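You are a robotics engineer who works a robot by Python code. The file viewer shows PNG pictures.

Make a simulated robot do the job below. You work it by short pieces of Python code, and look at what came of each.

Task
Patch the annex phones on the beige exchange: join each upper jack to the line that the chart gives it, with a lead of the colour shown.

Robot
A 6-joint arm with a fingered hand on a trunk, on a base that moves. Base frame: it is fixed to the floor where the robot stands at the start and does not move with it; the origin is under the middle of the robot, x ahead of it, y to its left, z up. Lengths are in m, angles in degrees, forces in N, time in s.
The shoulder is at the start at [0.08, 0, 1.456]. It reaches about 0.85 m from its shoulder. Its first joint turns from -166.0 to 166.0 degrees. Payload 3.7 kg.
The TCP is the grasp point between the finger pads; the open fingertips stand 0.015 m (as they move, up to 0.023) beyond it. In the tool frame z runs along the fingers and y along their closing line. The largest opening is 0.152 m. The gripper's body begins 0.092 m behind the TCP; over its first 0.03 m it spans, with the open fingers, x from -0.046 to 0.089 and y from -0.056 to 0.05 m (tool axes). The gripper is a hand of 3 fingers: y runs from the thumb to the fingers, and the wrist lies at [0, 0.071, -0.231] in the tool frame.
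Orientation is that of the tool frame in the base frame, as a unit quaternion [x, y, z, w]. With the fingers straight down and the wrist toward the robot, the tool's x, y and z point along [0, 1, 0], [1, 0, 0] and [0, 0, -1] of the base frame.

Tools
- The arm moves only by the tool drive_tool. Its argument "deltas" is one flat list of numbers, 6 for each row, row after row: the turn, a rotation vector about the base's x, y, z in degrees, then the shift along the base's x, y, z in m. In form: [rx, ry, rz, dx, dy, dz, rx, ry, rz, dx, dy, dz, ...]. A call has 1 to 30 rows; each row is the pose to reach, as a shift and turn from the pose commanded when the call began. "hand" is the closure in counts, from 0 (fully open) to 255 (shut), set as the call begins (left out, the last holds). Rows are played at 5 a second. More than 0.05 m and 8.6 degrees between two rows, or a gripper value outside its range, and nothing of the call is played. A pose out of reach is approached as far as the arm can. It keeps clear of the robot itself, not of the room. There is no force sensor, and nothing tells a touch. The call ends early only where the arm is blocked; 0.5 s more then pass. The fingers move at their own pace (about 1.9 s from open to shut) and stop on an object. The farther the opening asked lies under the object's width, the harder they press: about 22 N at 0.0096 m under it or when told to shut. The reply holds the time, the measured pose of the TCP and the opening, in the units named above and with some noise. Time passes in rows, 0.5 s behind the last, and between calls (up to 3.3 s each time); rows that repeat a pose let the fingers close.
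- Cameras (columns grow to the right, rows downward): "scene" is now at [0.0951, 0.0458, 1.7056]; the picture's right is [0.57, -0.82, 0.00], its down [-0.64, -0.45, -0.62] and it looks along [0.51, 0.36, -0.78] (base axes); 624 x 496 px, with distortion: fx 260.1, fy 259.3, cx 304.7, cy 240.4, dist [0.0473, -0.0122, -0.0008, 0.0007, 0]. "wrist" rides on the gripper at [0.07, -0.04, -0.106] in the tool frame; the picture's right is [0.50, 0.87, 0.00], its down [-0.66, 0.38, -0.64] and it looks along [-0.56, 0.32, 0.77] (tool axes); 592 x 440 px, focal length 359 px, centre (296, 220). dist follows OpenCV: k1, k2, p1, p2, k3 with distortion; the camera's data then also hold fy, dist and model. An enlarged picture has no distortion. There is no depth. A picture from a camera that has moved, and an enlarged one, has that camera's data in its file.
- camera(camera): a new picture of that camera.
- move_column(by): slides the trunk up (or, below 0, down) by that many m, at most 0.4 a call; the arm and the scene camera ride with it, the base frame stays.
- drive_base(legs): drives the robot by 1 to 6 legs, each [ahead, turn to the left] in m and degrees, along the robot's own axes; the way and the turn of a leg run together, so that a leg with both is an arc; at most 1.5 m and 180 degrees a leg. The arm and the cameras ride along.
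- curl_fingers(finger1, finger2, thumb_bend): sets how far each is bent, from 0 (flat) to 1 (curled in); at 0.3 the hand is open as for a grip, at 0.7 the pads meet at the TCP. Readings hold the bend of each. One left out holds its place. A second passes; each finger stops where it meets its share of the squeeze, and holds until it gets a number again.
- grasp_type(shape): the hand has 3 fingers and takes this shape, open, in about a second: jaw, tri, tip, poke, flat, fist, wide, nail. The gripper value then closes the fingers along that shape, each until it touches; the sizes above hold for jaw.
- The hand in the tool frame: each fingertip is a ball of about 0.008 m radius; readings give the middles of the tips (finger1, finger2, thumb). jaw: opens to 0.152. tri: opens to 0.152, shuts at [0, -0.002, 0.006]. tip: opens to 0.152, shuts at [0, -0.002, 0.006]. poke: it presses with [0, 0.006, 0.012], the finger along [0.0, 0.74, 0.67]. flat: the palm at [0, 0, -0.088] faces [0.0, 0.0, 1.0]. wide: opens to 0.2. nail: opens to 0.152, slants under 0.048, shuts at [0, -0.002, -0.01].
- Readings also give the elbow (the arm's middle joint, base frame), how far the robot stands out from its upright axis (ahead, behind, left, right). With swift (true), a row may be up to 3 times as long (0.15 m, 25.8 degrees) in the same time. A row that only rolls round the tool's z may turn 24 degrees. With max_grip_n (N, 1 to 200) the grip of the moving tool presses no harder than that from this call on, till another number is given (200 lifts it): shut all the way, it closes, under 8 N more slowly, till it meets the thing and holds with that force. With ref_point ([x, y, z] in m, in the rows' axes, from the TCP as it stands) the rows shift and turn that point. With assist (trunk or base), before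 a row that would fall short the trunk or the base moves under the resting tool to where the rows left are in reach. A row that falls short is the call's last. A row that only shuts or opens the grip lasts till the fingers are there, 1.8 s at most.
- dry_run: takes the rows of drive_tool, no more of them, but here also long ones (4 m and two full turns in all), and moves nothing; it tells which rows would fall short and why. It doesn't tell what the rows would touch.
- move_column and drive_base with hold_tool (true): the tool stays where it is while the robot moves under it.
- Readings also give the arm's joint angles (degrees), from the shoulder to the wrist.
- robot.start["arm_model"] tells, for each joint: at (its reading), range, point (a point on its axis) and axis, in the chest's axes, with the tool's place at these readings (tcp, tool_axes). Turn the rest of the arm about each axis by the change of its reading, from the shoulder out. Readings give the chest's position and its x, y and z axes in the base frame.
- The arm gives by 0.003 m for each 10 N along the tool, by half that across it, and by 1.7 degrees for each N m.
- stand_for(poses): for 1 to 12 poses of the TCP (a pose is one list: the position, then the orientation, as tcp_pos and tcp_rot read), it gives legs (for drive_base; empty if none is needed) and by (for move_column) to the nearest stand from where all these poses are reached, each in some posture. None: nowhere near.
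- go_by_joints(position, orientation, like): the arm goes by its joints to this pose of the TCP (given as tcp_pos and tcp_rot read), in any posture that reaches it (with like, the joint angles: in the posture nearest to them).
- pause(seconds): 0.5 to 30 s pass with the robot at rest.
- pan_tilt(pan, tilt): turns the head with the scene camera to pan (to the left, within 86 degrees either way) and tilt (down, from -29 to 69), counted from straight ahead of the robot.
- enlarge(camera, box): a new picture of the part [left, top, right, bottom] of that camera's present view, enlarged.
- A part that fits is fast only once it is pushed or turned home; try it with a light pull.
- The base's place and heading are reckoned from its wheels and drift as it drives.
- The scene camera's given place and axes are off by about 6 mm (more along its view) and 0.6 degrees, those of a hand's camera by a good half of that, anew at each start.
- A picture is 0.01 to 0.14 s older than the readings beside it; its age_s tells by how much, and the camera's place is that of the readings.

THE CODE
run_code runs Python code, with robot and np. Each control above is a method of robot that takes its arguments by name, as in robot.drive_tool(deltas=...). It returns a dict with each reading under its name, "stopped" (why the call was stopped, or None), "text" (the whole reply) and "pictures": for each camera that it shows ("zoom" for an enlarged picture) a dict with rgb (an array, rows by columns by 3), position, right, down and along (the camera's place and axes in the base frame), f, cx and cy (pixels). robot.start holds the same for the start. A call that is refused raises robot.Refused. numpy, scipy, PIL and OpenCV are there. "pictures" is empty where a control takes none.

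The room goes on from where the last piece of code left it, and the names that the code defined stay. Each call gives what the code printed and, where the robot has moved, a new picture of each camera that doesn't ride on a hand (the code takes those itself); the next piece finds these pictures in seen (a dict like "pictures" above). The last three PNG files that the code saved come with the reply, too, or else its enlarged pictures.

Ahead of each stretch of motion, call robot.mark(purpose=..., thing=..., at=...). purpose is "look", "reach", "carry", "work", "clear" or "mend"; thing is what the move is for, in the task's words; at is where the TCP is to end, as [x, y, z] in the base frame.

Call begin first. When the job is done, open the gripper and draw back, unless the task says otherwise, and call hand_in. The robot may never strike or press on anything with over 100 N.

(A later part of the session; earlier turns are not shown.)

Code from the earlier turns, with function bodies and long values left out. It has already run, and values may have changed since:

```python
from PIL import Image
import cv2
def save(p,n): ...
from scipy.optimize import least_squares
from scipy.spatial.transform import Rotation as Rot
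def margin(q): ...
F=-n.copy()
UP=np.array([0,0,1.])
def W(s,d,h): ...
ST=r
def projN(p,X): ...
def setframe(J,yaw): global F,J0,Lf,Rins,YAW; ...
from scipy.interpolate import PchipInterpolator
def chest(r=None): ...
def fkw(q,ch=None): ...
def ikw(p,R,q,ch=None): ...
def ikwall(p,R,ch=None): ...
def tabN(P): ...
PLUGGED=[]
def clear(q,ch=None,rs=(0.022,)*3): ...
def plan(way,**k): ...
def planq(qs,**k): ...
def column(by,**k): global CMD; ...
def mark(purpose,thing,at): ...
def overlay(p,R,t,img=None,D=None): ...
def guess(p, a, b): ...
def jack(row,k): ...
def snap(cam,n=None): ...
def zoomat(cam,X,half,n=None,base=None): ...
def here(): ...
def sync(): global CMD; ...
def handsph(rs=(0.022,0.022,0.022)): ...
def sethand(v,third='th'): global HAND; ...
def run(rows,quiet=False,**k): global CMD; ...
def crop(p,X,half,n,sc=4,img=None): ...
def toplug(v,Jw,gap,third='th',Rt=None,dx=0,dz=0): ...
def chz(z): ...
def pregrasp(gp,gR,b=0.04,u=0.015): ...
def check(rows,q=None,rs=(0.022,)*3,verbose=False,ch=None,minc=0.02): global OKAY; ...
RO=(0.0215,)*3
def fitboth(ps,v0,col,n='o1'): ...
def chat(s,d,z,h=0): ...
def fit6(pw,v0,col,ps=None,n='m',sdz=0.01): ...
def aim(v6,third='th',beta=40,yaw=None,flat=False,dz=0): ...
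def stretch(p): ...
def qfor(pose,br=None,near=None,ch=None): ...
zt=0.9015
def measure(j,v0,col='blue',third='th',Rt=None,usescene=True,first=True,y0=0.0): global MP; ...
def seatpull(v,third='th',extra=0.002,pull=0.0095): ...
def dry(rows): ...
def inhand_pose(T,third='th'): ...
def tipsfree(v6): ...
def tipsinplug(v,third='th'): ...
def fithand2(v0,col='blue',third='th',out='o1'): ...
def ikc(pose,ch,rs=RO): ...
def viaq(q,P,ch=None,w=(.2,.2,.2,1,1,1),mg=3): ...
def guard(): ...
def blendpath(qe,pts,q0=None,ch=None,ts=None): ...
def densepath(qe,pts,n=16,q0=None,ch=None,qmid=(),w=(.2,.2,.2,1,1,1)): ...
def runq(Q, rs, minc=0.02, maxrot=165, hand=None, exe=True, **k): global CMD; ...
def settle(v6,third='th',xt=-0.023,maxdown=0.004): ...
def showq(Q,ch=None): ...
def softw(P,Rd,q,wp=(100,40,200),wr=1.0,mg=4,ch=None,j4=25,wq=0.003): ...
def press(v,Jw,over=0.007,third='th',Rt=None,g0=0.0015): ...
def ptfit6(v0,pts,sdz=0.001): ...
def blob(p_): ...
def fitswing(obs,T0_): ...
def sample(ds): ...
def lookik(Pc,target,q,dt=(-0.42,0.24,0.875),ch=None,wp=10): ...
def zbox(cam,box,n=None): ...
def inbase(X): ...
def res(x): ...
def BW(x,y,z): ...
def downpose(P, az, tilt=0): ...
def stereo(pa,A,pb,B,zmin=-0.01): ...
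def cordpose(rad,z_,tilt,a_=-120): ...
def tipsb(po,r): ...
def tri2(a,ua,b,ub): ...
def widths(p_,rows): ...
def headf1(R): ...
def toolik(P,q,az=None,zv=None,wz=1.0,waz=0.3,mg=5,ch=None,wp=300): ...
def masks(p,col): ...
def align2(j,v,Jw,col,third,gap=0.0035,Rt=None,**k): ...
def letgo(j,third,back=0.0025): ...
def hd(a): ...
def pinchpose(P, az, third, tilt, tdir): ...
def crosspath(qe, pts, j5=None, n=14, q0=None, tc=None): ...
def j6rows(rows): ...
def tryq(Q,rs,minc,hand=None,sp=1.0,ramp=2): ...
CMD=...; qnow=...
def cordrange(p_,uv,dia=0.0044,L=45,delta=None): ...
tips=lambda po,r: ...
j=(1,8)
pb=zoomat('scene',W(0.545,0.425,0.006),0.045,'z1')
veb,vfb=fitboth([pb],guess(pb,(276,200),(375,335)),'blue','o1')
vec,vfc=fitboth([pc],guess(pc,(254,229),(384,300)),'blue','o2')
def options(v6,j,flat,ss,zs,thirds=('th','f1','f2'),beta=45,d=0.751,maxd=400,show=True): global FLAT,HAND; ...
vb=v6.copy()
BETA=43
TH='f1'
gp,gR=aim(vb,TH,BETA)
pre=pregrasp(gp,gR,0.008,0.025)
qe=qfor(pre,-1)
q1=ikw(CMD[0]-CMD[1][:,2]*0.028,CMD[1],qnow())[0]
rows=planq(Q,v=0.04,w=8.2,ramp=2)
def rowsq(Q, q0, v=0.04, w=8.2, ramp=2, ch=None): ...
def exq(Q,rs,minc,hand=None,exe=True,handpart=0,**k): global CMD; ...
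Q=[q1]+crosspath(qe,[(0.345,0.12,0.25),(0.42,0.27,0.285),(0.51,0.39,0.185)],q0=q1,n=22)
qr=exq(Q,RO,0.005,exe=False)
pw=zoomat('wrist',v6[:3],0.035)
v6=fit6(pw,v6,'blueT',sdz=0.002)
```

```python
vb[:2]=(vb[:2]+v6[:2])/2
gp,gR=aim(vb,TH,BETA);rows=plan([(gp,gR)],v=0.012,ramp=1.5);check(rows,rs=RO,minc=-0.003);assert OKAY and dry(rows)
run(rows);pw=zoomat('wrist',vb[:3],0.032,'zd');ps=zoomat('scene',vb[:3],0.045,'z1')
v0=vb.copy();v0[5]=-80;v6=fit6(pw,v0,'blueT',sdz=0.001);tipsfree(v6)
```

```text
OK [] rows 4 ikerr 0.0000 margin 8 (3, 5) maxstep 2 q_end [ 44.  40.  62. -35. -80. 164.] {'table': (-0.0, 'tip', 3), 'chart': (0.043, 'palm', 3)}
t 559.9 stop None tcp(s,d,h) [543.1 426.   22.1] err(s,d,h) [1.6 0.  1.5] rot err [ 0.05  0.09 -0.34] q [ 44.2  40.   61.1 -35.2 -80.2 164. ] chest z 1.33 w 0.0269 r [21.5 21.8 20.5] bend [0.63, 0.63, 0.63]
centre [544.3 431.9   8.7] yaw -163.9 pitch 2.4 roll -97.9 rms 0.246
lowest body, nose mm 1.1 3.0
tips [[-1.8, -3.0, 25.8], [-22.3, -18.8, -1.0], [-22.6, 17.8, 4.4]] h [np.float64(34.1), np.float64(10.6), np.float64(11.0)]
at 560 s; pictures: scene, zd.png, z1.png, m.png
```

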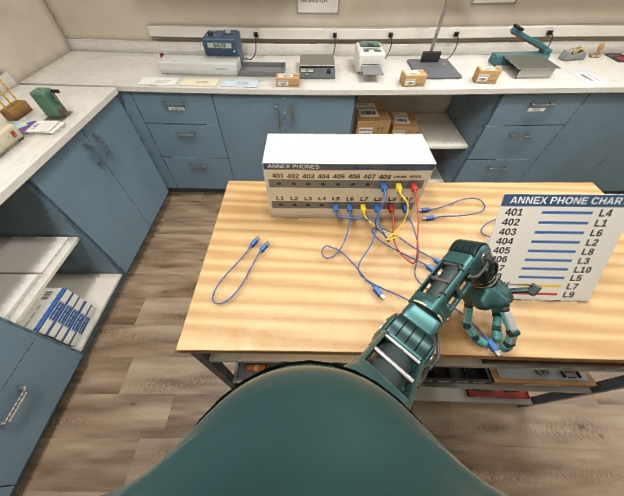

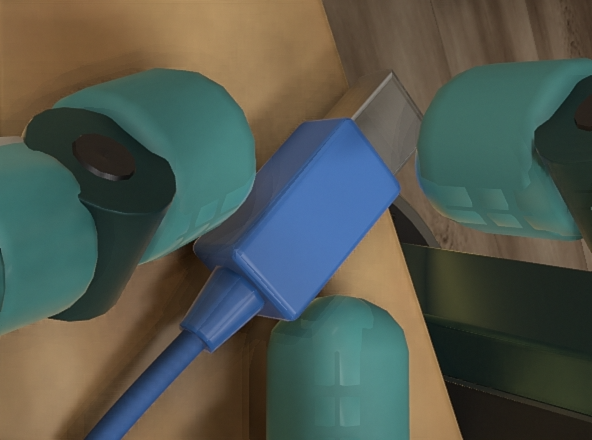

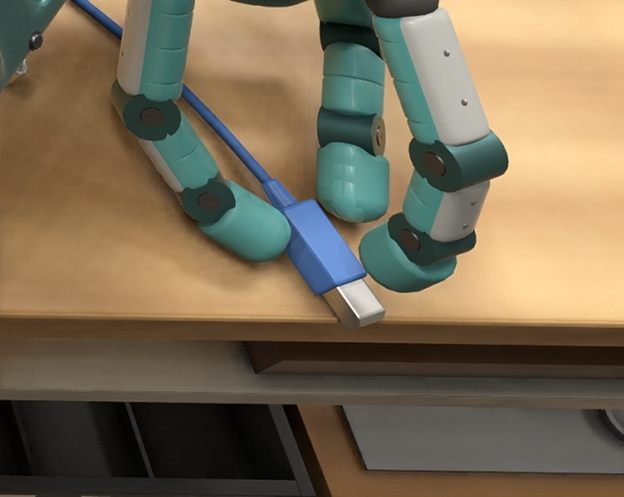

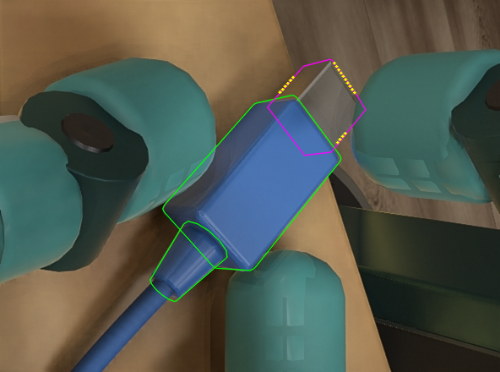

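```python
v=v6.copy();v[5]=-90;v[4]=0;v[2]=zt+0.0075
settle(v,TH,xt=-0.0228,maxdown=0.004)
vh=fithand2(np.array([0,0,0.002,0,0,0]),'blueT',TH);sethand(vh,TH)
j=(1,7);print([ikc(toplug(vh,jack(*j),g,TH),None) for g in (0.012,-0.021)])
RS=tuple(float(np.hypot(*x[:2])) for x in ST['fingertips'])
pre=toplug(vh,jack(*j),0.01,TH);qe=qfor(pre,-1)
Q=densepath(qe,[(0.53,0.40,0.09),(0.46,0.30,0.17),(0.36,0.17,0.21),(0.29,0.085,0.19)],n=16);showq(Q)
qr=exq(Q,RS,0.005,exe=False,v=0.035)
```

```text
settle [-0.4  0.2 -2.9]
tips [[-5.3, 0.3, 19.9], [-22.8, -15.7, 1.2], [-23.4, 16.0, 0.8]] h [np.float64(27.4), np.float64(8.7), np.float64(8.3)]
t 562.5 stop None tcp(s,d,h) [543.2 423.8  20.3] err(s,d,h) [ 1.6 -1.7  2.6] rot err [-0.14  0.17 -0.05] q [ 44.1  40.1  60.2 -35.3 -79.7 164.5] chest z 1.33 w 0.0186 r [ 1.3 14.6 15. ] bend [0.75, 0.67, 0.65]
[[0.0013, 0.0, -0.0021], [-0.0125, 0.0076, 0.0053], [0.0002, -0.015, 0.0053]]
in hand [0.9 0.3 2. ] [4.5 0.2 0.1] rms 0.19
tips in plug frame [[-23.4, 0.4, 13.4], [-22.2, -13.1, 2.5], [-22.3, 12.8, 2.2]]
[[[29, 48, 73, 46, -105, 33]], [[27, 54, 60, 44, -99, 30]]]
[ 44.  37.  72. -31. -83. 156.] plug [0.549 0.441 0.024] yaw -157 pitch 10 zup 0.01 wrist [0.43 0.32 0.23]
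[ 44.  33.  84. -26. -85. 148.] plug [0.548 0.43  0.046] yaw -149 pitch 12 zup 0.05 wrist [0.41 0.34 0.25]
[ 43.  31.  94. -21. -86. 140.] plug [0.545 0.416 0.069] yaw -140 pitch 12 zup 0.10 wrist [0.39 0.35 0.27]
[ 42.  29. 103. -16. -87. 132.] plug [0.537 0.395 0.095] yaw -129 pitch 12 zup 0.15 wrist [0.36 0.36 0.29]
[ 39.  27. 111. -11. -89. 124.] plug [0.518 0.358 0.123] yaw -117 pitch 9 zup 0.20 wrist [0.33 0.37 0.31]
[ 35.  26. 116.  -6. -90. 115.] plug [0.492 0.317 0.149] yaw -104 pitch 6 zup 0.22 wrist [0.3  0.37 0.32]
[ 32.  27. 119.  -0. -92. 107.] plug [0.465 0.274 0.168] yaw -92 pitch 3 zup 0.21 wrist [0.28 0.37 0.33]
[ 29.  28. 119.   5. -93.  99.] plug [0.432 0.227 0.186] yaw -79 pitch -1 zup 0.19 wrist [0.26 0.35 0.34]
[ 26.  30. 117.  10. -94.  91.] plug [0.398 0.18  0.198] yaw -67 pitch -3 zup 0.14 wrist [0.25 0.34 0.35]
[ 24.  32. 114.  15. -96.  83.] plug [0.368 0.143 0.2  ] yaw -55 pitch -5 zup 0.08 wrist [0.24 0.32 0.35]
[ 23.  34. 109.  21. -97.  74.] plug [0.339 0.109 0.195] yaw -44 pitch -5 zup 0.02 wrist [0.24 0.3  0.35]
[ 22.  36. 104.  26. -99.  66.] plug [0.314 0.081 0.186] yaw -33 pitch -4 zup -0.03 wrist [0.25 0.28 0.35]
[  23.   38.   98.   31. -100.   58.] plug [0.298 0.06  0.178] yaw -24 pitch -3 zup -0.06 wrist [0.26 0.26 0.35]
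[  25.   41.   90.   36. -102.   50.] plug [0.288 0.044 0.17 ] yaw -15 pitch -2 zup -0.06 wrist [0.28 0.25 0.34]
[  27.   44.   82.   41. -103.   41.] plug [0.28  0.031 0.161] yaw -7 pitch -1 zup -0.04 wrist [0.31 0.23 0.34]
[  28.   48.   72.   46. -104.   33.] plug [0.275 0.023 0.152] yaw -0 pitch -0 zup -0.00 wrist [0.34 0.21 0.33]
OK [] rows 23 ikerr 0.0000 margin 11 (0, 5) maxstep 11 q_end [  28.   48.   72.   46. -104.   33.] {'table': (0.007, 'tip', 0), 'exch': (0.031, 'tip', 22), 'chart': (0.048, 'palm', 0), 'plugs': (0.013, 'fing', 22)}
parts [23]
at 562 s; pictures: scene, o1.png
```

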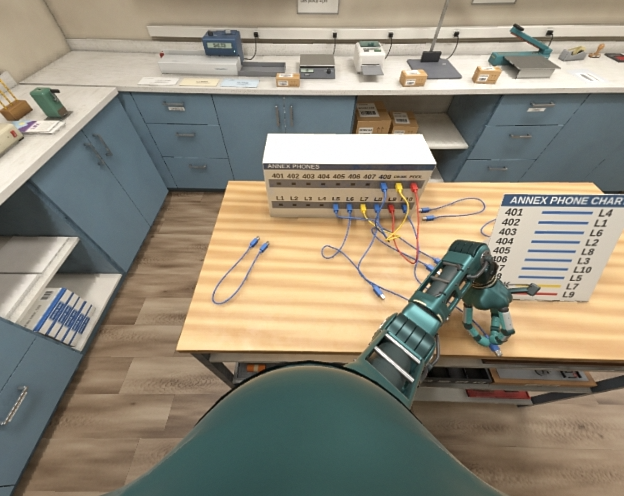

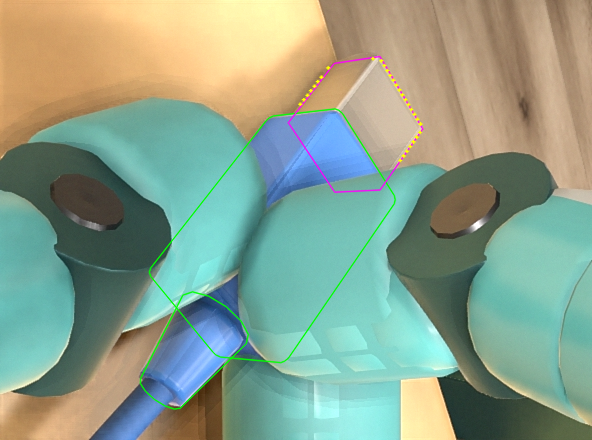

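```python
mark('carry','L10 lead to jack 407',pre[0])
exq(Q,RS,0.005,v=0.035)
w=snap('wrist','w0')
vh,Jw,T=measure(j,vh,'blue',TH,usescene=False);tipsinplug(vh,TH)
```

```text
OK [] rows 23 ikerr 0.0000 margin 11 (0, 5) maxstep 11 q_end [  28.   48.   72.   46. -104.   33.] {'table': (0.007, 'tip', 0), 'exch': (0.031, 'tip', 22), 'chart': (0.048, 'palm', 0), 'plugs': (0.013, 'fing', 22)}
parts [23]
t 567.7 stop None tcp(s,d,h) [279.8  45.1 164.3] err(s,d,h) [ 4.3 -0.6  0.9] rot err [-0.05 -0.15  0.  ] q [  28.8   48.3   71.3   45.9 -104.1   32.7] chest z 1.33 w 0.0181 r [ 0.7 14.  14.8] bend [0.75, 0.68, 0.65]
sync [ 3.3 -1.1  0.8] [-0.05 -0.11 -0.19]
grid [((1, 6), 0.41, [0.4, 0.3]), ((1, 7), 0.45, [0.8, 0.3])] offset(right,nearer,up) [0.3 0.8 1.1]
inhand [-12.9   8.3  17.1] [ 1.5 -4.2 -6.3] rms 1.28 nE [2]
tip-jack (right,gap,up) [-4.9 21.9 14.9] rot(F,up,left) [-6.4 -4.7 -2.8]
tips in plug frame [[-9.5, -9.0, -3.1], [-8.3, -20.8, -13.1], [-10.5, 4.0, -11.0]]
at 568 s; pictures: scene, w0.png, m.png
```

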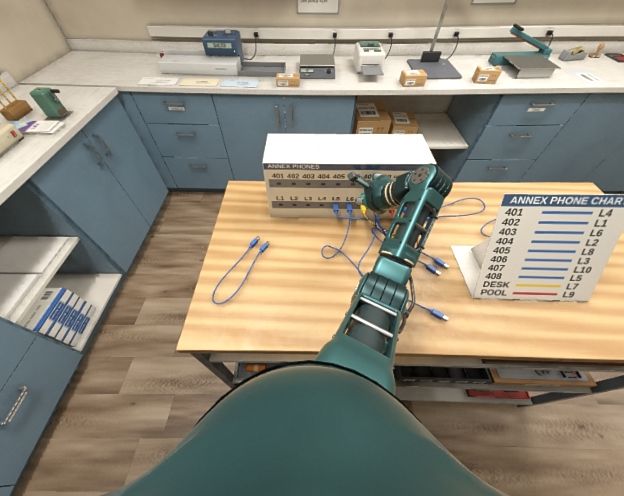

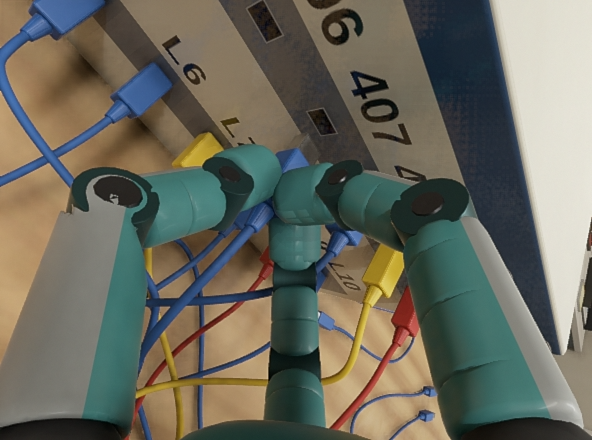

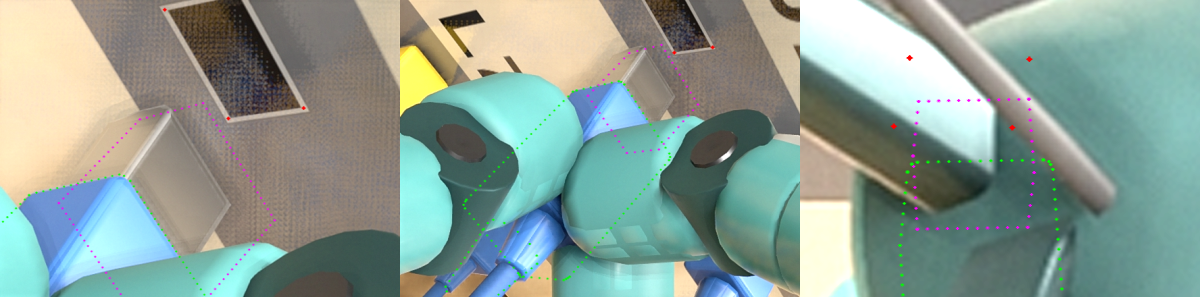

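```python
vg=np.array([0.0009,0.0003,0.002,4.5,0.2,0.1])
vh,Jw,T=measure(j,vg,'blue',TH,usescene=False,first=False);tipsinplug(vh,TH)
R_,t_=inhand_pose(T,TH)(vg);pw=zoomat('wrist',t_-R_[:,0]*0.010,0.026,'zd');Image.fromarray(overlay(pw,R_,t_)).save('o1.png')
```

```text
grid [((1, 6), 0.41, [0.4, 0.3]), ((1, 7), 0.45, [0.8, 0.3])] offset(right,nearer,up) [0.3 0.8 1.1]
inhand [-4.1  3.2  5.7] [ 1.9  0.3 -3.8] rms 0.50 nE [5]
tip-jack (right,gap,up) [-0.1 13.2  4.5] rot(F,up,left) [-4.  -0.1 -2.7]
tips in plug frame [[-18.4, -3.2, 8.4], [-18.1, -15.5, -1.0], [-18.4, 9.4, -0.1]]
at 568 s; pictures: m.png, zd.png, o1.png
```

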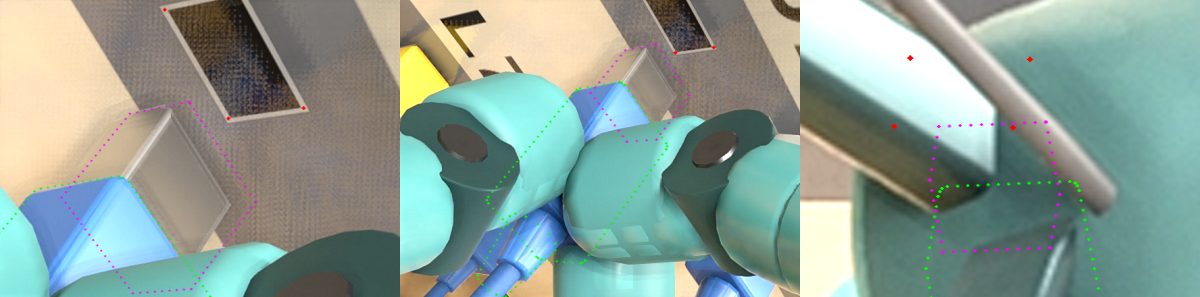

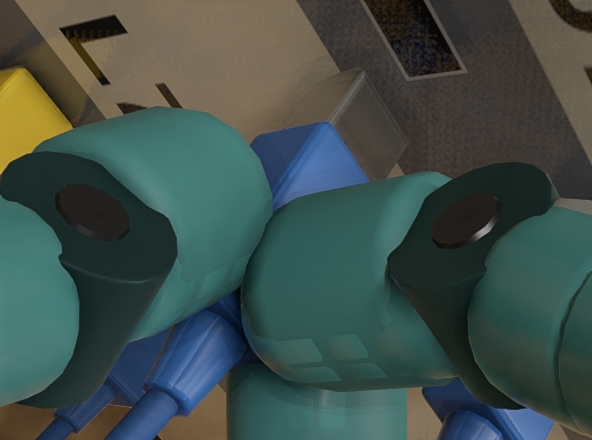

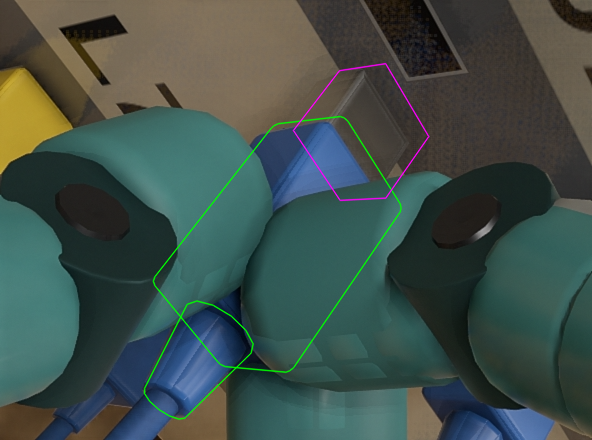

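```python
za=crop(pw,t_+R_[:,0]*0.004,110,None,2.6);save(stretch(za),'za.png')
zb=crop(pw,t_-R_[:,0]*0.033,90,None,3.2);save(stretch(zb),'zb.png')
```

```text
at 568 s; pictures: za.png, zb.png
```

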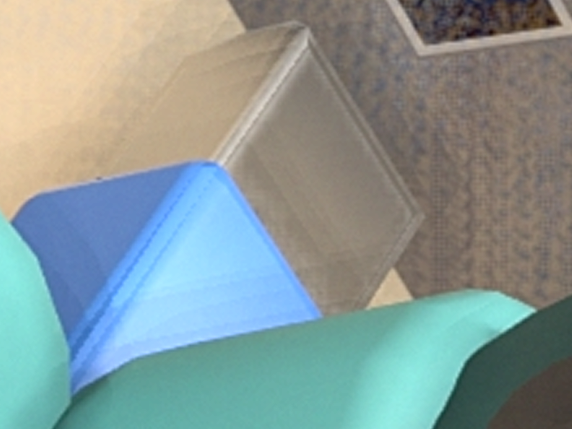

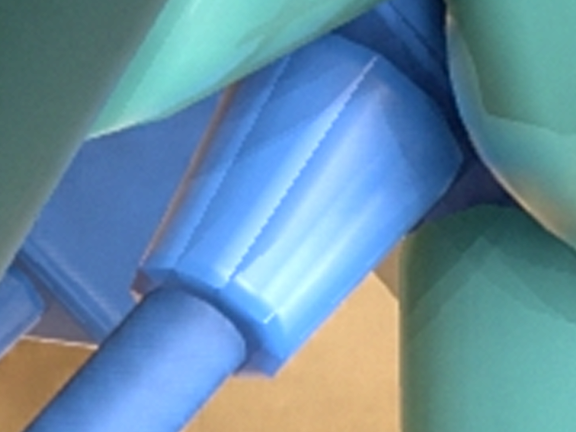

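```python
_masks2=masks
def masks(p,col):
    m,fing=_masks2(p,col)
    if USEEXC:
        ex=np.zeros(m.shape,np.uint8)
        for j_ in PLUGGED:
            if j_ in [(0,9),(1,10),(0,7),(1,9)]: continue
            for dd in np.arange(0.002,0.06,0.003):
                X=jack(*j_)-F*dd-UP*max(0,dd-0.04)*0.3;z_=(X-p['position'])@p['along']
                if z_<0.03: continue
                u=projN(p,X)
                if np.abs(u).max()<5000: cv2.circle(ex,(int(u[0]),int(u[1])),int((0.0115 if dd<0.03 else 0.007)*p['f']/z_),1,-1)
        fing=np.maximum(fing,ex.astype(fing.dtype)) if fing.dtype!=bool else fing|(ex>0)
    return m,fing
USEEXC=True
vg2=vg.copy();vg2[3]+=2.5;vg2[2]-=0.001
vh,Jw,T=measure(j,vg2,'blue',TH,usescene=False,first=False);tipsinplug(vh,TH)
```

```text
grid [((1, 6), 0.41, [0.4, 0.3]), ((1, 7), 0.45, [0.8, 0.3])] offset(right,nearer,up) [0.3 0.8 1.1]
inhand [ 0.8 -0.3  0.2] [ 6.2  0.7 -1.8] rms 0.24 nE [19]
tip-jack (right,gap,up) [ 3.4  8.2 -3.2] rot(F,up,left) [-2.   0.4  1.6]
tips in plug frame [[-24.1, 0.6, 13.8], [-23.3, -12.0, 4.8], [-23.3, 12.9, 4.9]]
at 568 s; pictures: m.png
```

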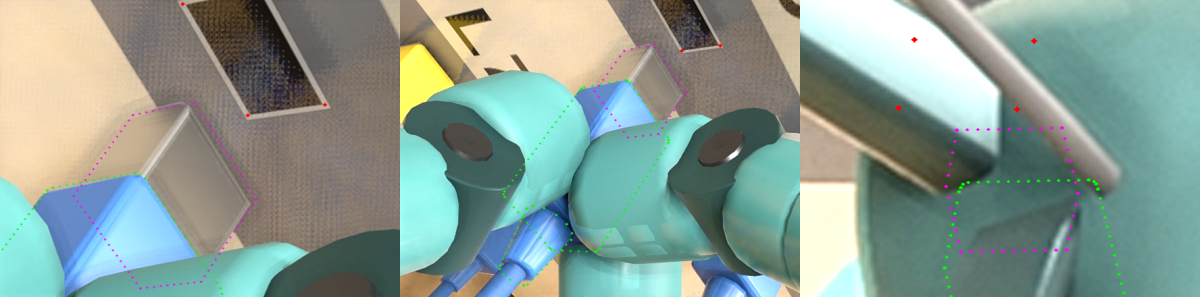

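```python
def pthand(v0,pts,third,T=None,wy=0.0003):
    T=here() if T is None else T;f=inhand_pose(T,third);y0=v0[1]
    def res(v):
        R_,t_=f(v);o=[]
        for p_,X,uv in pts: o+=list((projN(p_,t_+R_@np.array(X))-uv)/(p_['f']/((t_-p_['position'])@p_['along']))*1000/0.2)
        return np.r_[o,(v[1]-y0)/wy,v[5]/5]
    s=least_squares(res,v0,x_scale=[1e-3]*3+[2]*3);v=s.x;print('in hand',(v[:3]*1000).round(1),v[3:].round(1),(s.fun[:-2]*0.2).round(1));return v
v0=vh.copy();v0[1]=0.0
vp=pthand(v0,[(za,(0,-0.00625,0.0075),(213,158)),(za,(0,0.00625,0.0075),(22,197)),(za,(0.0113,-0.0039,0.00575),(305,42)),(za,(0.0113,-0.0039,-0.00575),(417,214)),(za,(0.0113,0.0039,0.00575),(183,62)),(zb,(-0.0383,0,0),(203,325))],TH)
R_,t_=inhand_pose(here(),TH)(vp);Image.fromarray(np.hstack([overlay(stretch(za),R_,t_)[:428],overlay(stretch(zb),R_,t_)[:428]])).save('m.png');tipsinplug(vp,TH)
```

```text
in hand [ 1.5 -0.3 -0.1] [ 9.5 -1.1 -1.8] [ 0.  -0.4  0.1 -0.2 -0.1 -0.2 -0.   0.4  0.   0.2 -0.1  0.2]
tips in plug frame [[-25.4, 0.6, 13.9], [-23.7, -12.0, 5.1], [-24.5, 13.0, 5.1]]
at 568 s; pictures: m.png
```

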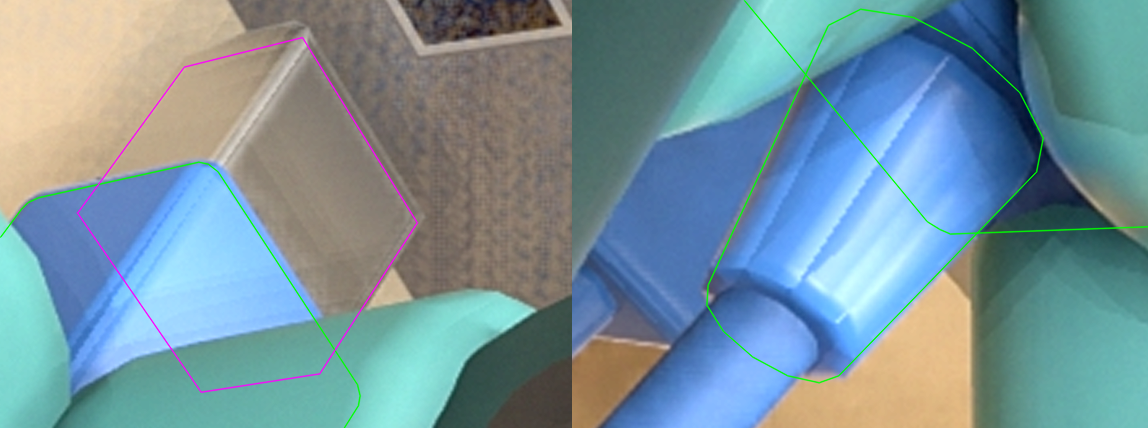

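```python
v1=vp*0.7+vh*0.3
v2,Jw,T=measure(j,v1,'blue',TH,usescene=False,first=False)
import shutil;shutil.copy('m.png','o1.png')
print([ikc(toplug(v2,Jw,g,TH),None) for g in (0.003,-0.021)])
```

```text
grid [((1, 6), 0.41, [0.4, 0.3]), ((1, 7), 0.45, [0.8, 0.3])] offset(right,nearer,up) [0.3 0.8 1.1]
inhand [0.8 0.2 1. ] [ 9.2 -1.1 -1.4] rms 0.16 nE [22]
tip-jack (right,gap,up) [ 4.   8.4 -4.2] rot(F,up,left) [-1.7 -1.4  4.6]
[[[30, 47, 71, 49, -101, 29]], [[28, 51, 62, 48, -97, 26]]]
at 568 s; pictures: m.png, o1.png
```

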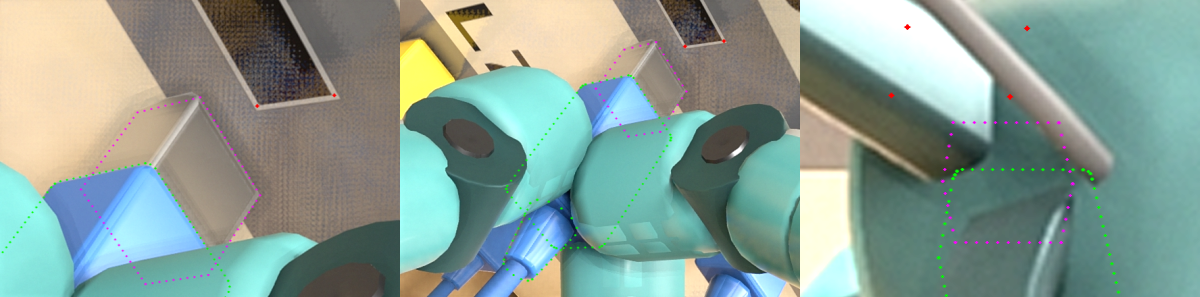

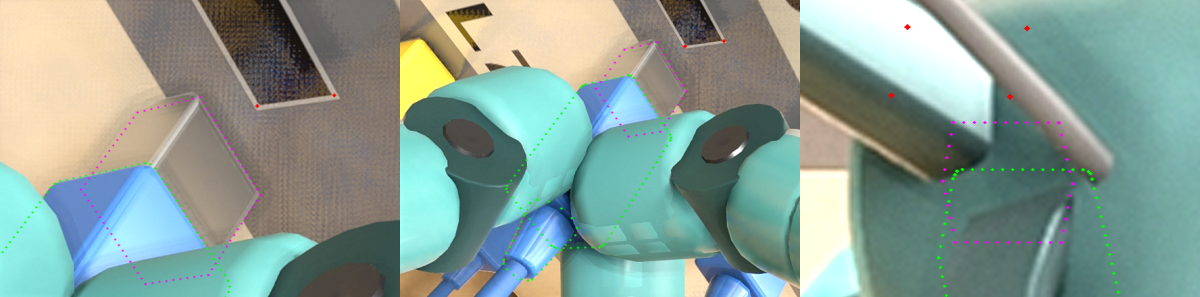

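```python
vh,Jw,T=align2(j,v2,Jw,'blue',TH,usescene=False)
```

```text
OK [] rows 3 ikerr 0.0000 margin 12 (0, 4) maxstep 2 q_end [  30.   47.   71.   49. -101.   29.] {'exch': (0.026, 'tip', 2), 'plugs': (0.01, 'fing', 0)}
sync [ 0.2 -1.9  1.8] [ 0.16 -0.07 -0.11]
grid [((1, 6), 0.49, [-0.2, 1.2]), ((1, 7), 0.3, [-0.1, 1.3])] offset(right,nearer,up) [-0.2  0.1  1.4]
inhand [0.8 0.4 1.3] [ 8.9 -0.9 -2.2] rms 0.19 nE [15]
tip-jack (right,gap,up) [0.5 2.4 2.1] rot(F,up,left) [-0.6  0.1 -0.4]
tips in plug frame [[-23.9, -0.9, 13.6], [-23.0, -12.7, 3.5], [-23.3, 12.5, 3.0]]
at 569 s; pictures: scene, m.png
```

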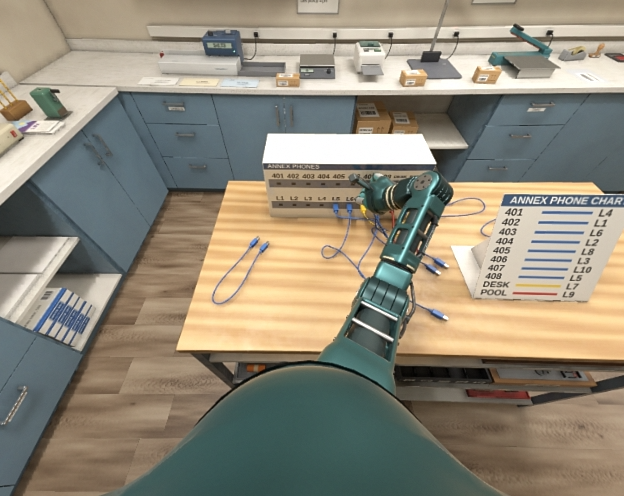

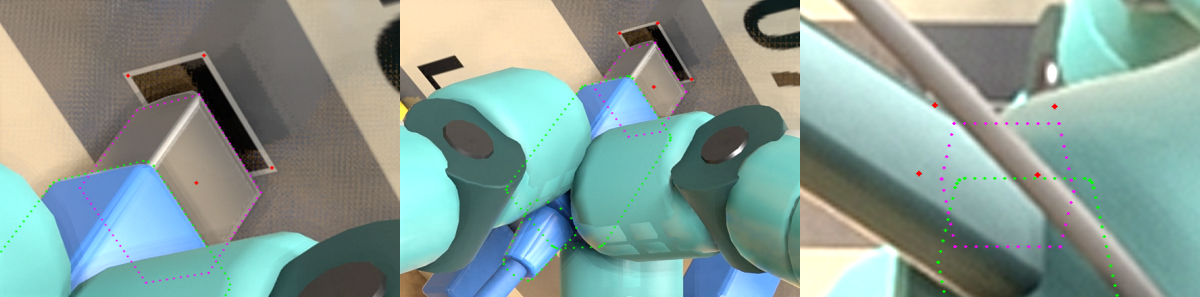

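```python
press(vh,Jw,0.0072,TH)
```

```text
OK [] rows 8 ikerr 0.0000 margin 14 (0, 4) maxstep 2 q_end [ 28.  51.  62.  49. -97.  27.] {'exch': (0.001, 'tip', 7), 'plugs': (-0.001, 'fing', 7)}
t 570.9 stop None tcp(s,d,h) [274.7  22.3 166.5] err(s,d,h) [-1.1  6.4  1. ] rot err [-0.22  0.4   0.01] q [ 28.5  50.6  63.2  48.6 -98.   27.4] chest z 1.3309 w 0.0199 r [ 1.6 14.  15.2] bend [0.75, 0.68, 0.65]
body front (if unslipped) depth -0.7 lag [-0.2  6.3  0.7] tips [[0.0007, 0.0014, -0.0013], [-0.012, 0.0072, 0.0039], [-0.0002, -0.0152, 0.004]]
at 571 s; pictures: scene, m.png
```

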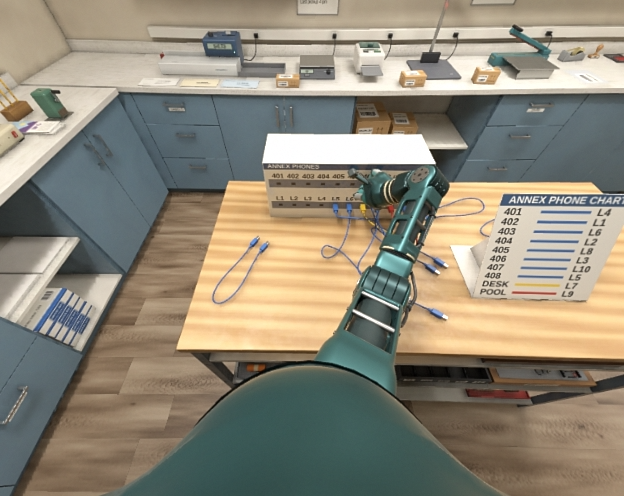

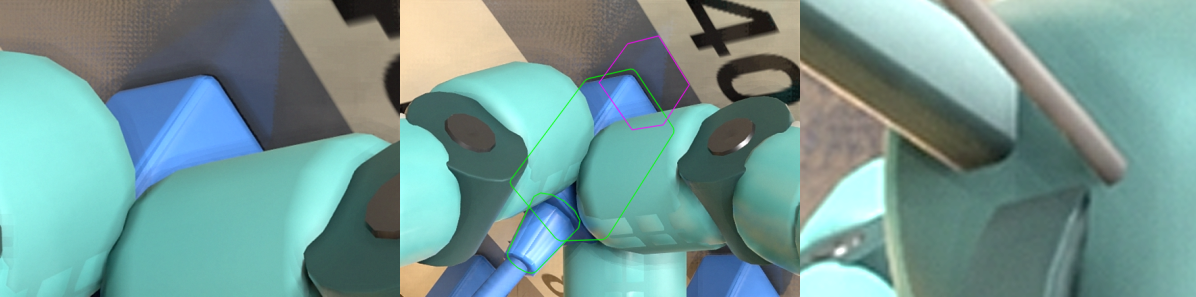

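```python
seatpull(vh,TH,extra=0,pull=0.0095)
```

```text
lags [-0.2  6.3  0.7] [-0.2  6.3  0.7] [-0.8 -1.8  0.9] [[0.0014, 0.0011, -0.0007], [-0.012, 0.0072, 0.0039], [-0.0002, -0.0152, 0.004]]
at 572 s; pictures: scene, m.png
```

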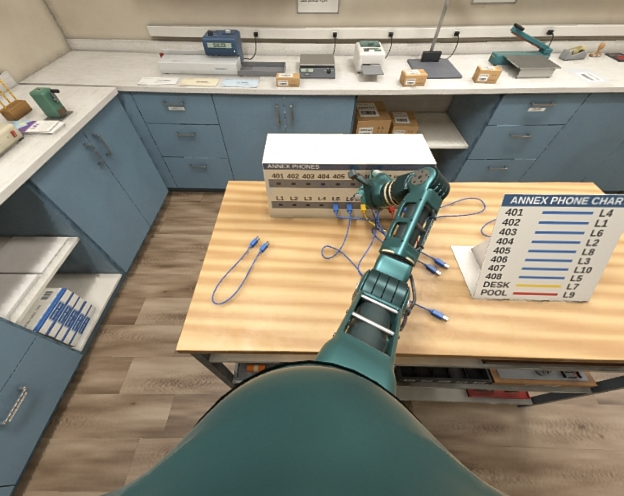

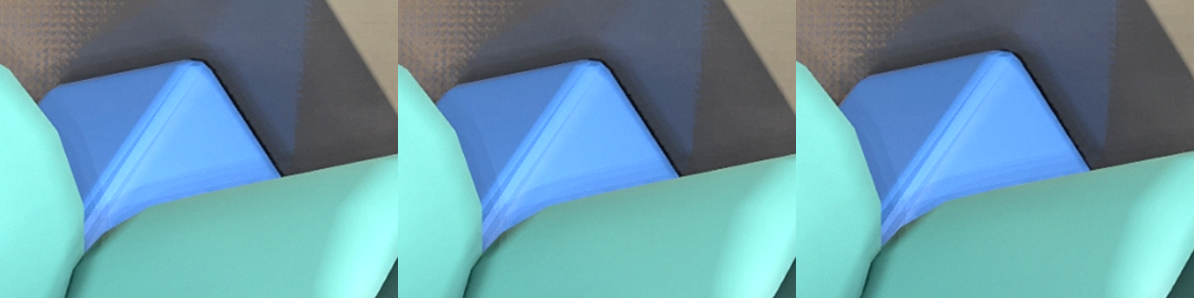

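```python
letgo(j,TH)
pf_=zoomat('scene',W(0.48,0.205,0.006),0.06,'z1');p=zoomat('scene',W(0.40,0.2,0.03),0.2,'z2');w=snap('wrist','w0')
```

```text
t 574.0 stop None tcp(s,d,h) [275.   25.  166.1] err(s,d,h) [-0.9  2.1  0.6] rot err [-0.17  0.15  0.06] q [ 28.8  49.6  65.2  49.  -98.5  27.7] chest z 1.3309 w 0.0134 r [10.6 19.5 21.2] bend [0.69, 0.64, 0.63]
at 574 s; pictures: scene, z1.png, z2.png, w0.png
```

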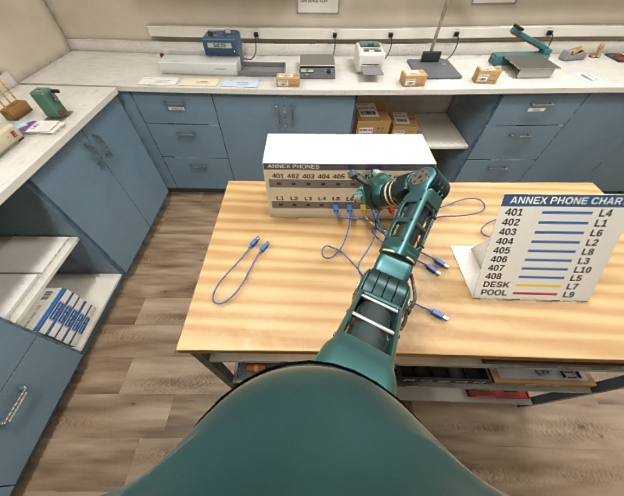

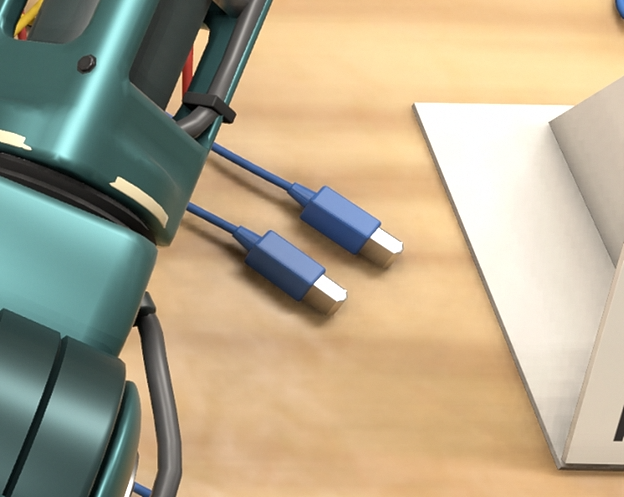

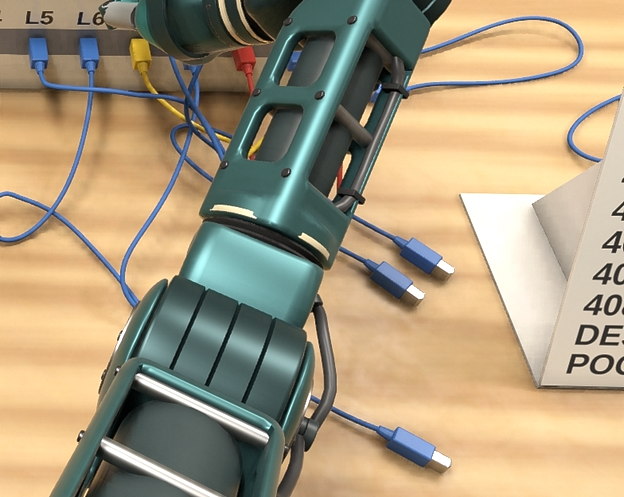

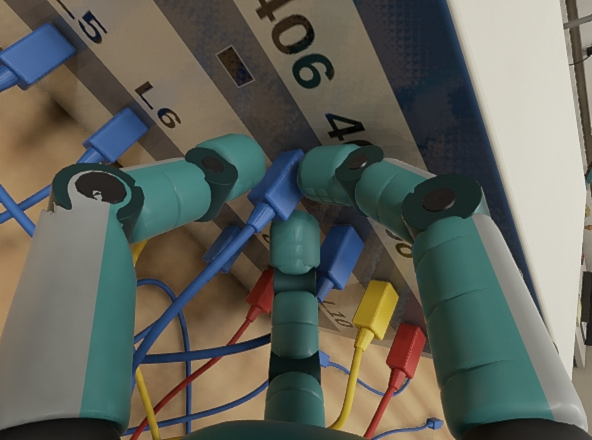

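```python
USEEXC=False
vea,vfa=fitboth([pf_],guess(pf_,(238,234),(340,302)),'blue','o1')
veb,vfb=fitboth([pf_],guess(pf_,(292,189),(396,254)),'blue','o2')
vFa=np.array([vea[0],vea[1],zt+0.0075,vea[2],0,0]);vFb=np.array([veb[0],veb[1],zt+0.0075,veb[2],0,0]);vC=np.array([vec[0],vec[1],zt+0.0075,vec[2],0,0])
for nm,v,j_ in (('Fa',vFa,(1,6)),('Fb',vFb,(1,6)),('C2',vC,(1,5))):
    print(nm);o=options(v,j_,False,(0.087,0.2,0.3),(1.33,1.40,1.47),maxd=330)
```

```text
edge [463.4 214. ] yaw -139.0 rms 0.302
flat [464.  213.4] yaw -139.3 rms 0.349
edge [494.3 190.1] yaw -136.9 rms 0.287
flat [495.1 189.3] yaw -137.1 rms 0.312
Fa
Fb
C2
f1 0.087 1.33 [ 29  20  97 -22 -83 138] [-11  35  73 -53 -88  30] dsum -139 143
f1 0.087 1.4 [ 29  18  85 -23 -70 143] [-11  34  59 -55 -79  42] dsum -132 141
f1 0.2 1.33 [ 13  14 107 -30 -93 149] [-24  42  59 -56 -94  42] dsum -132 134
at 574 s; pictures: o1.png, o2.png
```

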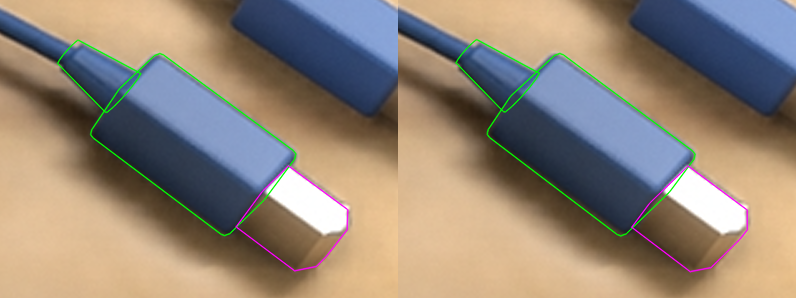

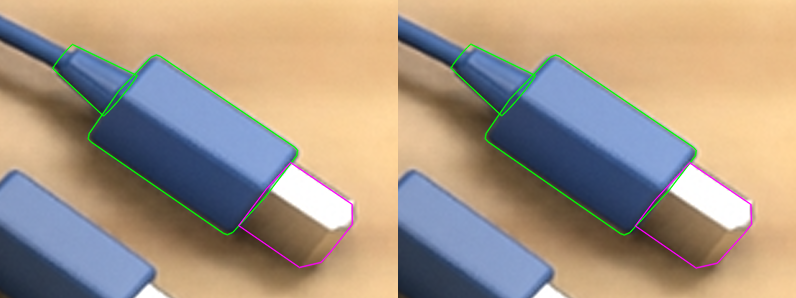

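```python
FLAT=False
for nm,v in (('Fa',vFa),('Fb',vFb)):
  for th_ in ('f1','th','f2'):
    for s_,d_,z_ in [(0.087,0.751,1.33),(0.087,0.751,1.27),(0.2,0.745,1.33),(0.2,0.745,1.27),(0.3,0.745,1.33),(0.3,0.745,1.27),(0.4,0.745,1.30),(-0.1,0.745,1.27)]:
        ch=chat(s_,d_,z_);g=aim(v,th_,45)
        for q in ikwall(*g,ch):
            if margin(q)>0:
                c=clear(q,ch,RO);print(nm,th_,s_,z_,q.round(0),{k:x for k,x in c.items() if x[0]<0.03},tabN(fkw(q,ch)[2][4]).round(2))
```

```text
Fa f1 0.087 1.27 [ 24.  60.  34. -33. -71. 166.] {'table': (-0.0, 'tip')} [0.32 0.15 0.21]
Fa f1 0.2 1.27 [ 13.  47.  61. -35. -89. 167.] {'table': (-0.0, 'tip')} [0.32 0.15 0.21]
Fb f1 0.2 1.27 [ 16.  54.  47. -34. -81. 167.] {'table': (-0.0, 'tip')} [0.35 0.13 0.21]
at 574 s; pictures: none, as the robot has not moved
```

```python
for dy in (0,8):
    v=vFa.copy();v[3]+=dy;print('Fa',dy);o=options(v,(1,6),False,(0.087,),(1.22,1.245,1.27,1.29),thirds=('f1',),beta=44,maxd=400)
print('C2');o=options(vC,(1,5),False,(0.087,),(1.22,1.245,1.27,1.29),thirds=('f1',),beta=44)
vA2=np.array([*W(-0.05,0.138,0)[:2],zt+0.0075,YAW-28,0,0])
print('A');o=options(vA2,(0,4),False,(0.087,),(1.27,1.29,1.31,1.33),thirds=('th',),beta=46)
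```

```text
Fa 0
f1 0.087 1.22 [ 24  61  42 -33 -79 160] [ -5  40  88 -51 -96  10] dsum -168 184
f1 0.087 1.245 [ 24  60  38 -33 -75 163] [ -5  38  86 -51 -93  13] dsum -166 184
f1 0.087 1.27 [ 24  61  32 -34 -70 167] [ -5  36  84 -51 -91  16] dsum -166 186
Fa 8
f1 0.087 1.22 [ 24  54  56 -29 -82 150] [ -5  40  88 -51 -96  10] dsum -161 175
f1 0.087 1.245 [ 24  53  53 -29 -78 152] [ -5  38  86 -51 -93  13] dsum -159 175
f1 0.087 1.27 [ 24  52  49 -30 -74 154] [ -5  36  84 -51 -91  16] dsum -158 174
f1 0.087 1.29 [ 24  52  45 -30 -71 156] [ -5  35  82 -51 -89  19] dsum -157 175
C2
f1 0.087 1.22 [  29   29  108  -23 -102  130] [-11  41  86 -54 -99  14] dsum -146 150
f1 0.087 1.245 [ 29  27 106 -23 -98 132] [-11  39  84 -53 -96  17] dsum -145 146
f1 0.087 1.27 [ 29  24 104 -23 -94 133] [-11  37  82 -53 -94  20] dsum -143 143
f1 0.087 1.29 [ 29  23 102 -23 -90 135] [-11  36  80 -53 -92  23] dsum -142 143
A
th 0.087 1.27 [ -35   22   91  -73  -68 -118] [ -9  20  79 -50 -14 139] dsum 279 333
th 0.087 1.27 [ -35   22   91  -73  -68 -118] [ -9  20  80 130  14 -41] dsum 279 362
th 0.087 1.29 [ -35   22   88  -74  -67 -114] [ -9  20  75 114  12 -24] dsum 277 356
th 0.087 1.31 [ -35   21   84  -76  -66 -110] [-9 20 70 91 11 -1] dsum 275 352
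th 0.087 1.33 [ -35   21   80  -78  -65 -105] [  -9   21   65 -113  -12 -157] dsum -86 139
th 0.087 1.33 [ -35   21   80  -78  -65 -105] [-9 21 65 67 12 23] dsum 273 350
at 574 s; pictures: none, as the robot has not moved
```

```python
TH='f1';BETA=44;FLAT=False;yawg=vFa[3]+6
gp,gR=aim(vFa,TH,BETA,yawg);hi=(gp+UP*0.095,gR);print(ikc(hi,None),ikc((gp+UP*0.04,gR),chz(1.275)),ikc((gp,gR),chz(1.275)))
qe=qfor(hi,-1)
q1=ikw(CMD[0]-CMD[1][:,2]*0.028,CMD[1],qnow())[0]
Q=[q1]+densepath(qe,[(0.30,0.10,0.225),(0.39,0.19,0.20)],q0=q1,n=14)
qr=exq(Q,RO,0.005,exe=False)
for q in qr[::3]: print(q.round(0),tabN(fkw(q)[0]).round(3),tabN(fkw(q)[2][4]).round(2))
```

```text
[[24, 55, 51, -30, -79, 154]] [[24, 55, 51, -30, -79, 154]] [[24, 54, 44, -31, -72, 158]]
OK [] rows 20 ikerr 0.0000 margin 12 (1, 4) maxstep 13 q_end [ 24.  55.  51. -30. -79. 154.] {'exch': (0.006, 'tip', 0), 'chart': (0.07, 'fing', 19), 'plugs': (0.002, 'tip', 0)}
parts [20]
[  29.   49.   67.   50. -100.   28.] [0.276 0.032 0.17 ] [0.35 0.21 0.32]
[  26.   40.   96.   38. -100.   51.] [0.282 0.067 0.211] [0.28 0.26 0.35]
[ 21.  36. 108.  23. -96.  74.] [0.301 0.101 0.225] [0.24 0.29 0.36]
[ 20.  33. 113.  10. -92.  94.] [0.341 0.15  0.217] [0.22 0.31 0.36]
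[ 22.  34. 110.  -3. -89. 112.] [0.388 0.189 0.201] [0.24 0.3  0.36]
[ 23.  41.  92. -17. -85. 133.] [0.426 0.201 0.169] [0.27 0.24 0.34]
[ 24.  53.  56. -29. -80. 151.] [0.456 0.208 0.122] [0.31 0.16 0.31]
at 574 s; pictures: none, as the robot has not moved
```

```python
mark('reach','plug of the next blue lead, for jack 406',gp)
exq(Q,RO,0.005)
w=snap('wrist','w0');p=zoomat('scene',W(0.36,0.14,0.05),0.18,'z1')
```

```text
OK [] rows 20 ikerr 0.0000 margin 12 (1, 4) maxstep 13 q_end [ 24.  55.  51. -30. -79. 154.] {'exch': (0.006, 'tip', 0), 'chart': (0.07, 'fing', 19), 'plugs': (0.002, 'tip', 0)}
parts [20]
t 578.7 stop None tcp(s,d,h) [455.1 213.1 116.4] err(s,d,h) [-4.3  4.   0.8] rot err [-0.1  -0.2   0.16] q [ 23.7  54.   53.4 -30.  -80.1 153.1] chest z 1.3309 w 0.0134 r [10.6 19.5 21.2] bend [0.69, 0.64, 0.63]
sync [-4.2  3.8  0.6] [-0.08 -0.17  0.1 ]
at 579 s; pictures: scene, w0.png, z1.png
```

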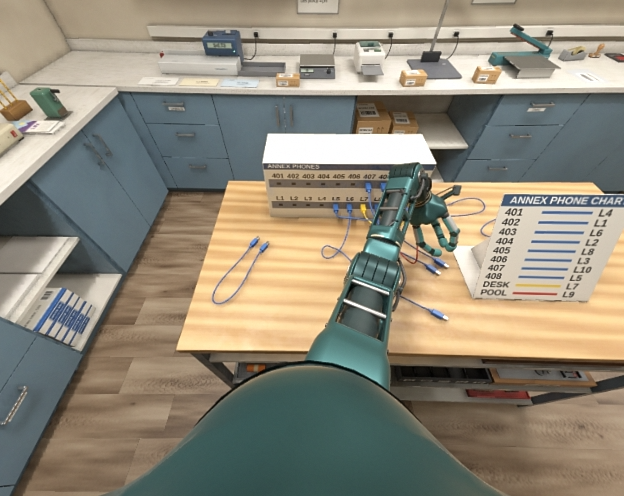

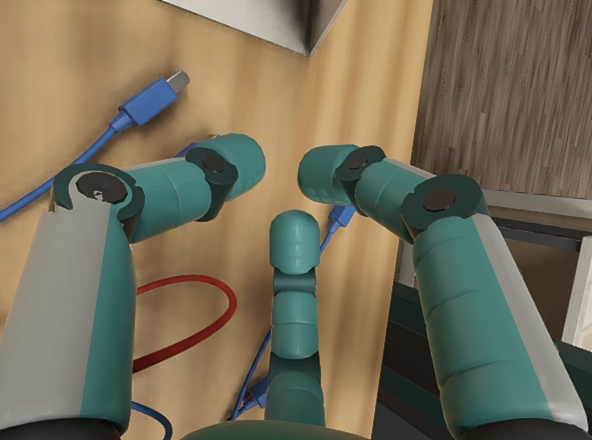

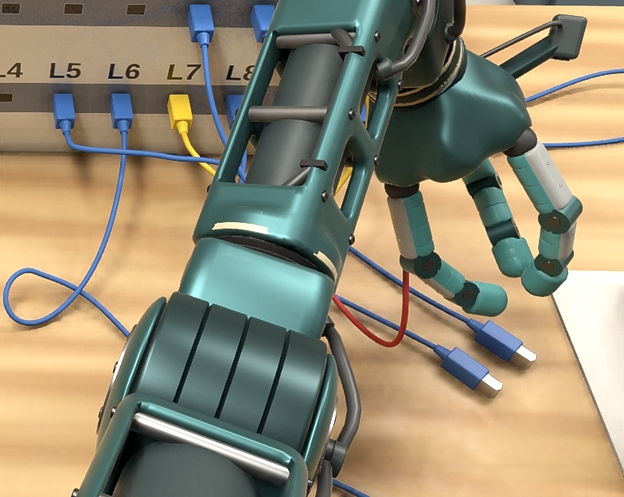

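```python
pts=stereo(w,[(140,290),(185,279),(220,285),(234,300),(222,322),(190,342),(140,365)],p,[(335,297),(355,320),(378,340),(392,345),(403,336),(406,305),(406,272),(405,240)],zmin=zt)
for X in pts: print(tabN(X).round(4))
S=handsph(RO);print(type(S),len(S));print(S[:3] if isinstance(S,list) else S[0].shape)
```

```text
(140, 290) [ 0.578 -0.324  0.973] rad 0.663 0.1
(185, 279) [ 0.554 -0.322  0.96 ] rad 0.641 0.1
(220, 285) [ 0.531 -0.313  0.952] rad 0.616 0.1
(234, 300) [ 0.533 -0.312  0.971] rad 0.618 0.0
(222, 322) [ 0.531 -0.294  0.958] rad 0.607 0.0
(190, 342) [ 0.568 -0.311  1.001] rad 0.648 0.1
(140, 365) [ 0.571 -0.277  0.951] rad 0.635 5.2
[0.4108 0.1727 0.0713]
[0.409  0.1969 0.0589]
[0.4003 0.2203 0.0507]
[0.3988 0.2185 0.0697]
[0.3814 0.2201 0.0564]
[0.3982 0.1834 0.0996]
[0.364  0.1805 0.0493]
<class 'list'> 47
[(array([0.0186, 0.0107, 0.006 ]), 0.009, 'tip'), (array([ 0.0252,  0.0145, -0.003 ]), 0.01, 'fing'), (array([ 0.0318,  0.0183, -0.012 ]), 0.01, 'fing')]
at 579 s; pictures: none, as the robot has not moved
```

```python
column(1.275-chest()[0][2])
rows=plan([(gp+UP*0.02,gR)],v=0.012,ramp=1.5);check(rows,rs=RO,minc=0.0);assert OKAY and dry(rows);run(rows,hand=211);sync()
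w=snap('wrist','w0');p=zoomat('scene',W(0.44,0.2,0.03),0.09,'z1')
v6=fit6(zoomat('wrist',vFa[:3],0.035),vFa,'blueT',sdz=0.002)
```

```text
t 579.9 stop None tcp(s,d,h) [455.3 210.2  61.1] err(s,d,h) [ 0.1 -2.8  0.9] rot err [0.1  0.05 0.1 ] q [ 23.7  54.1  53.5 -30.  -80.2 152.9] chest z 1.275 w 0.0134 r [10.6 19.5 21.2] bend [0.69, 0.64, 0.63]
OK [] rows 4 ikerr 0.0000 margin 16 (3, 5) maxstep 2 q_end [ 24.  55.  48. -31. -76. 156.] {'table': (0.02, 'tip', 3), 'chart': (0.077, 'fing', 0), 'plugs': (0.065, 'palm', 0)}
t 581.1 stop None tcp(s,d,h) [461.  207.3  41.2] err(s,d,h) [ 1.6 -1.9  0.6] rot err [ 0.02 -0.11  0.19] q [ 23.9  54.8  47.5 -30.4 -75.7 155.5] chest z 1.275 w 0.0267 r [21.1 20.2 21.3] bend [0.63, 0.63, 0.63]
sync [-0.2 -1.2  0.3] [-0.   -0.12  0.11]
centre [463.8 214.    7.6] yaw -138.0 pitch 0.1 roll -0.0 rms 0.229
lowest body, nose mm 0.1 1.8
at 581 s; pictures: scene, w0.png, z1.png, m.png
```

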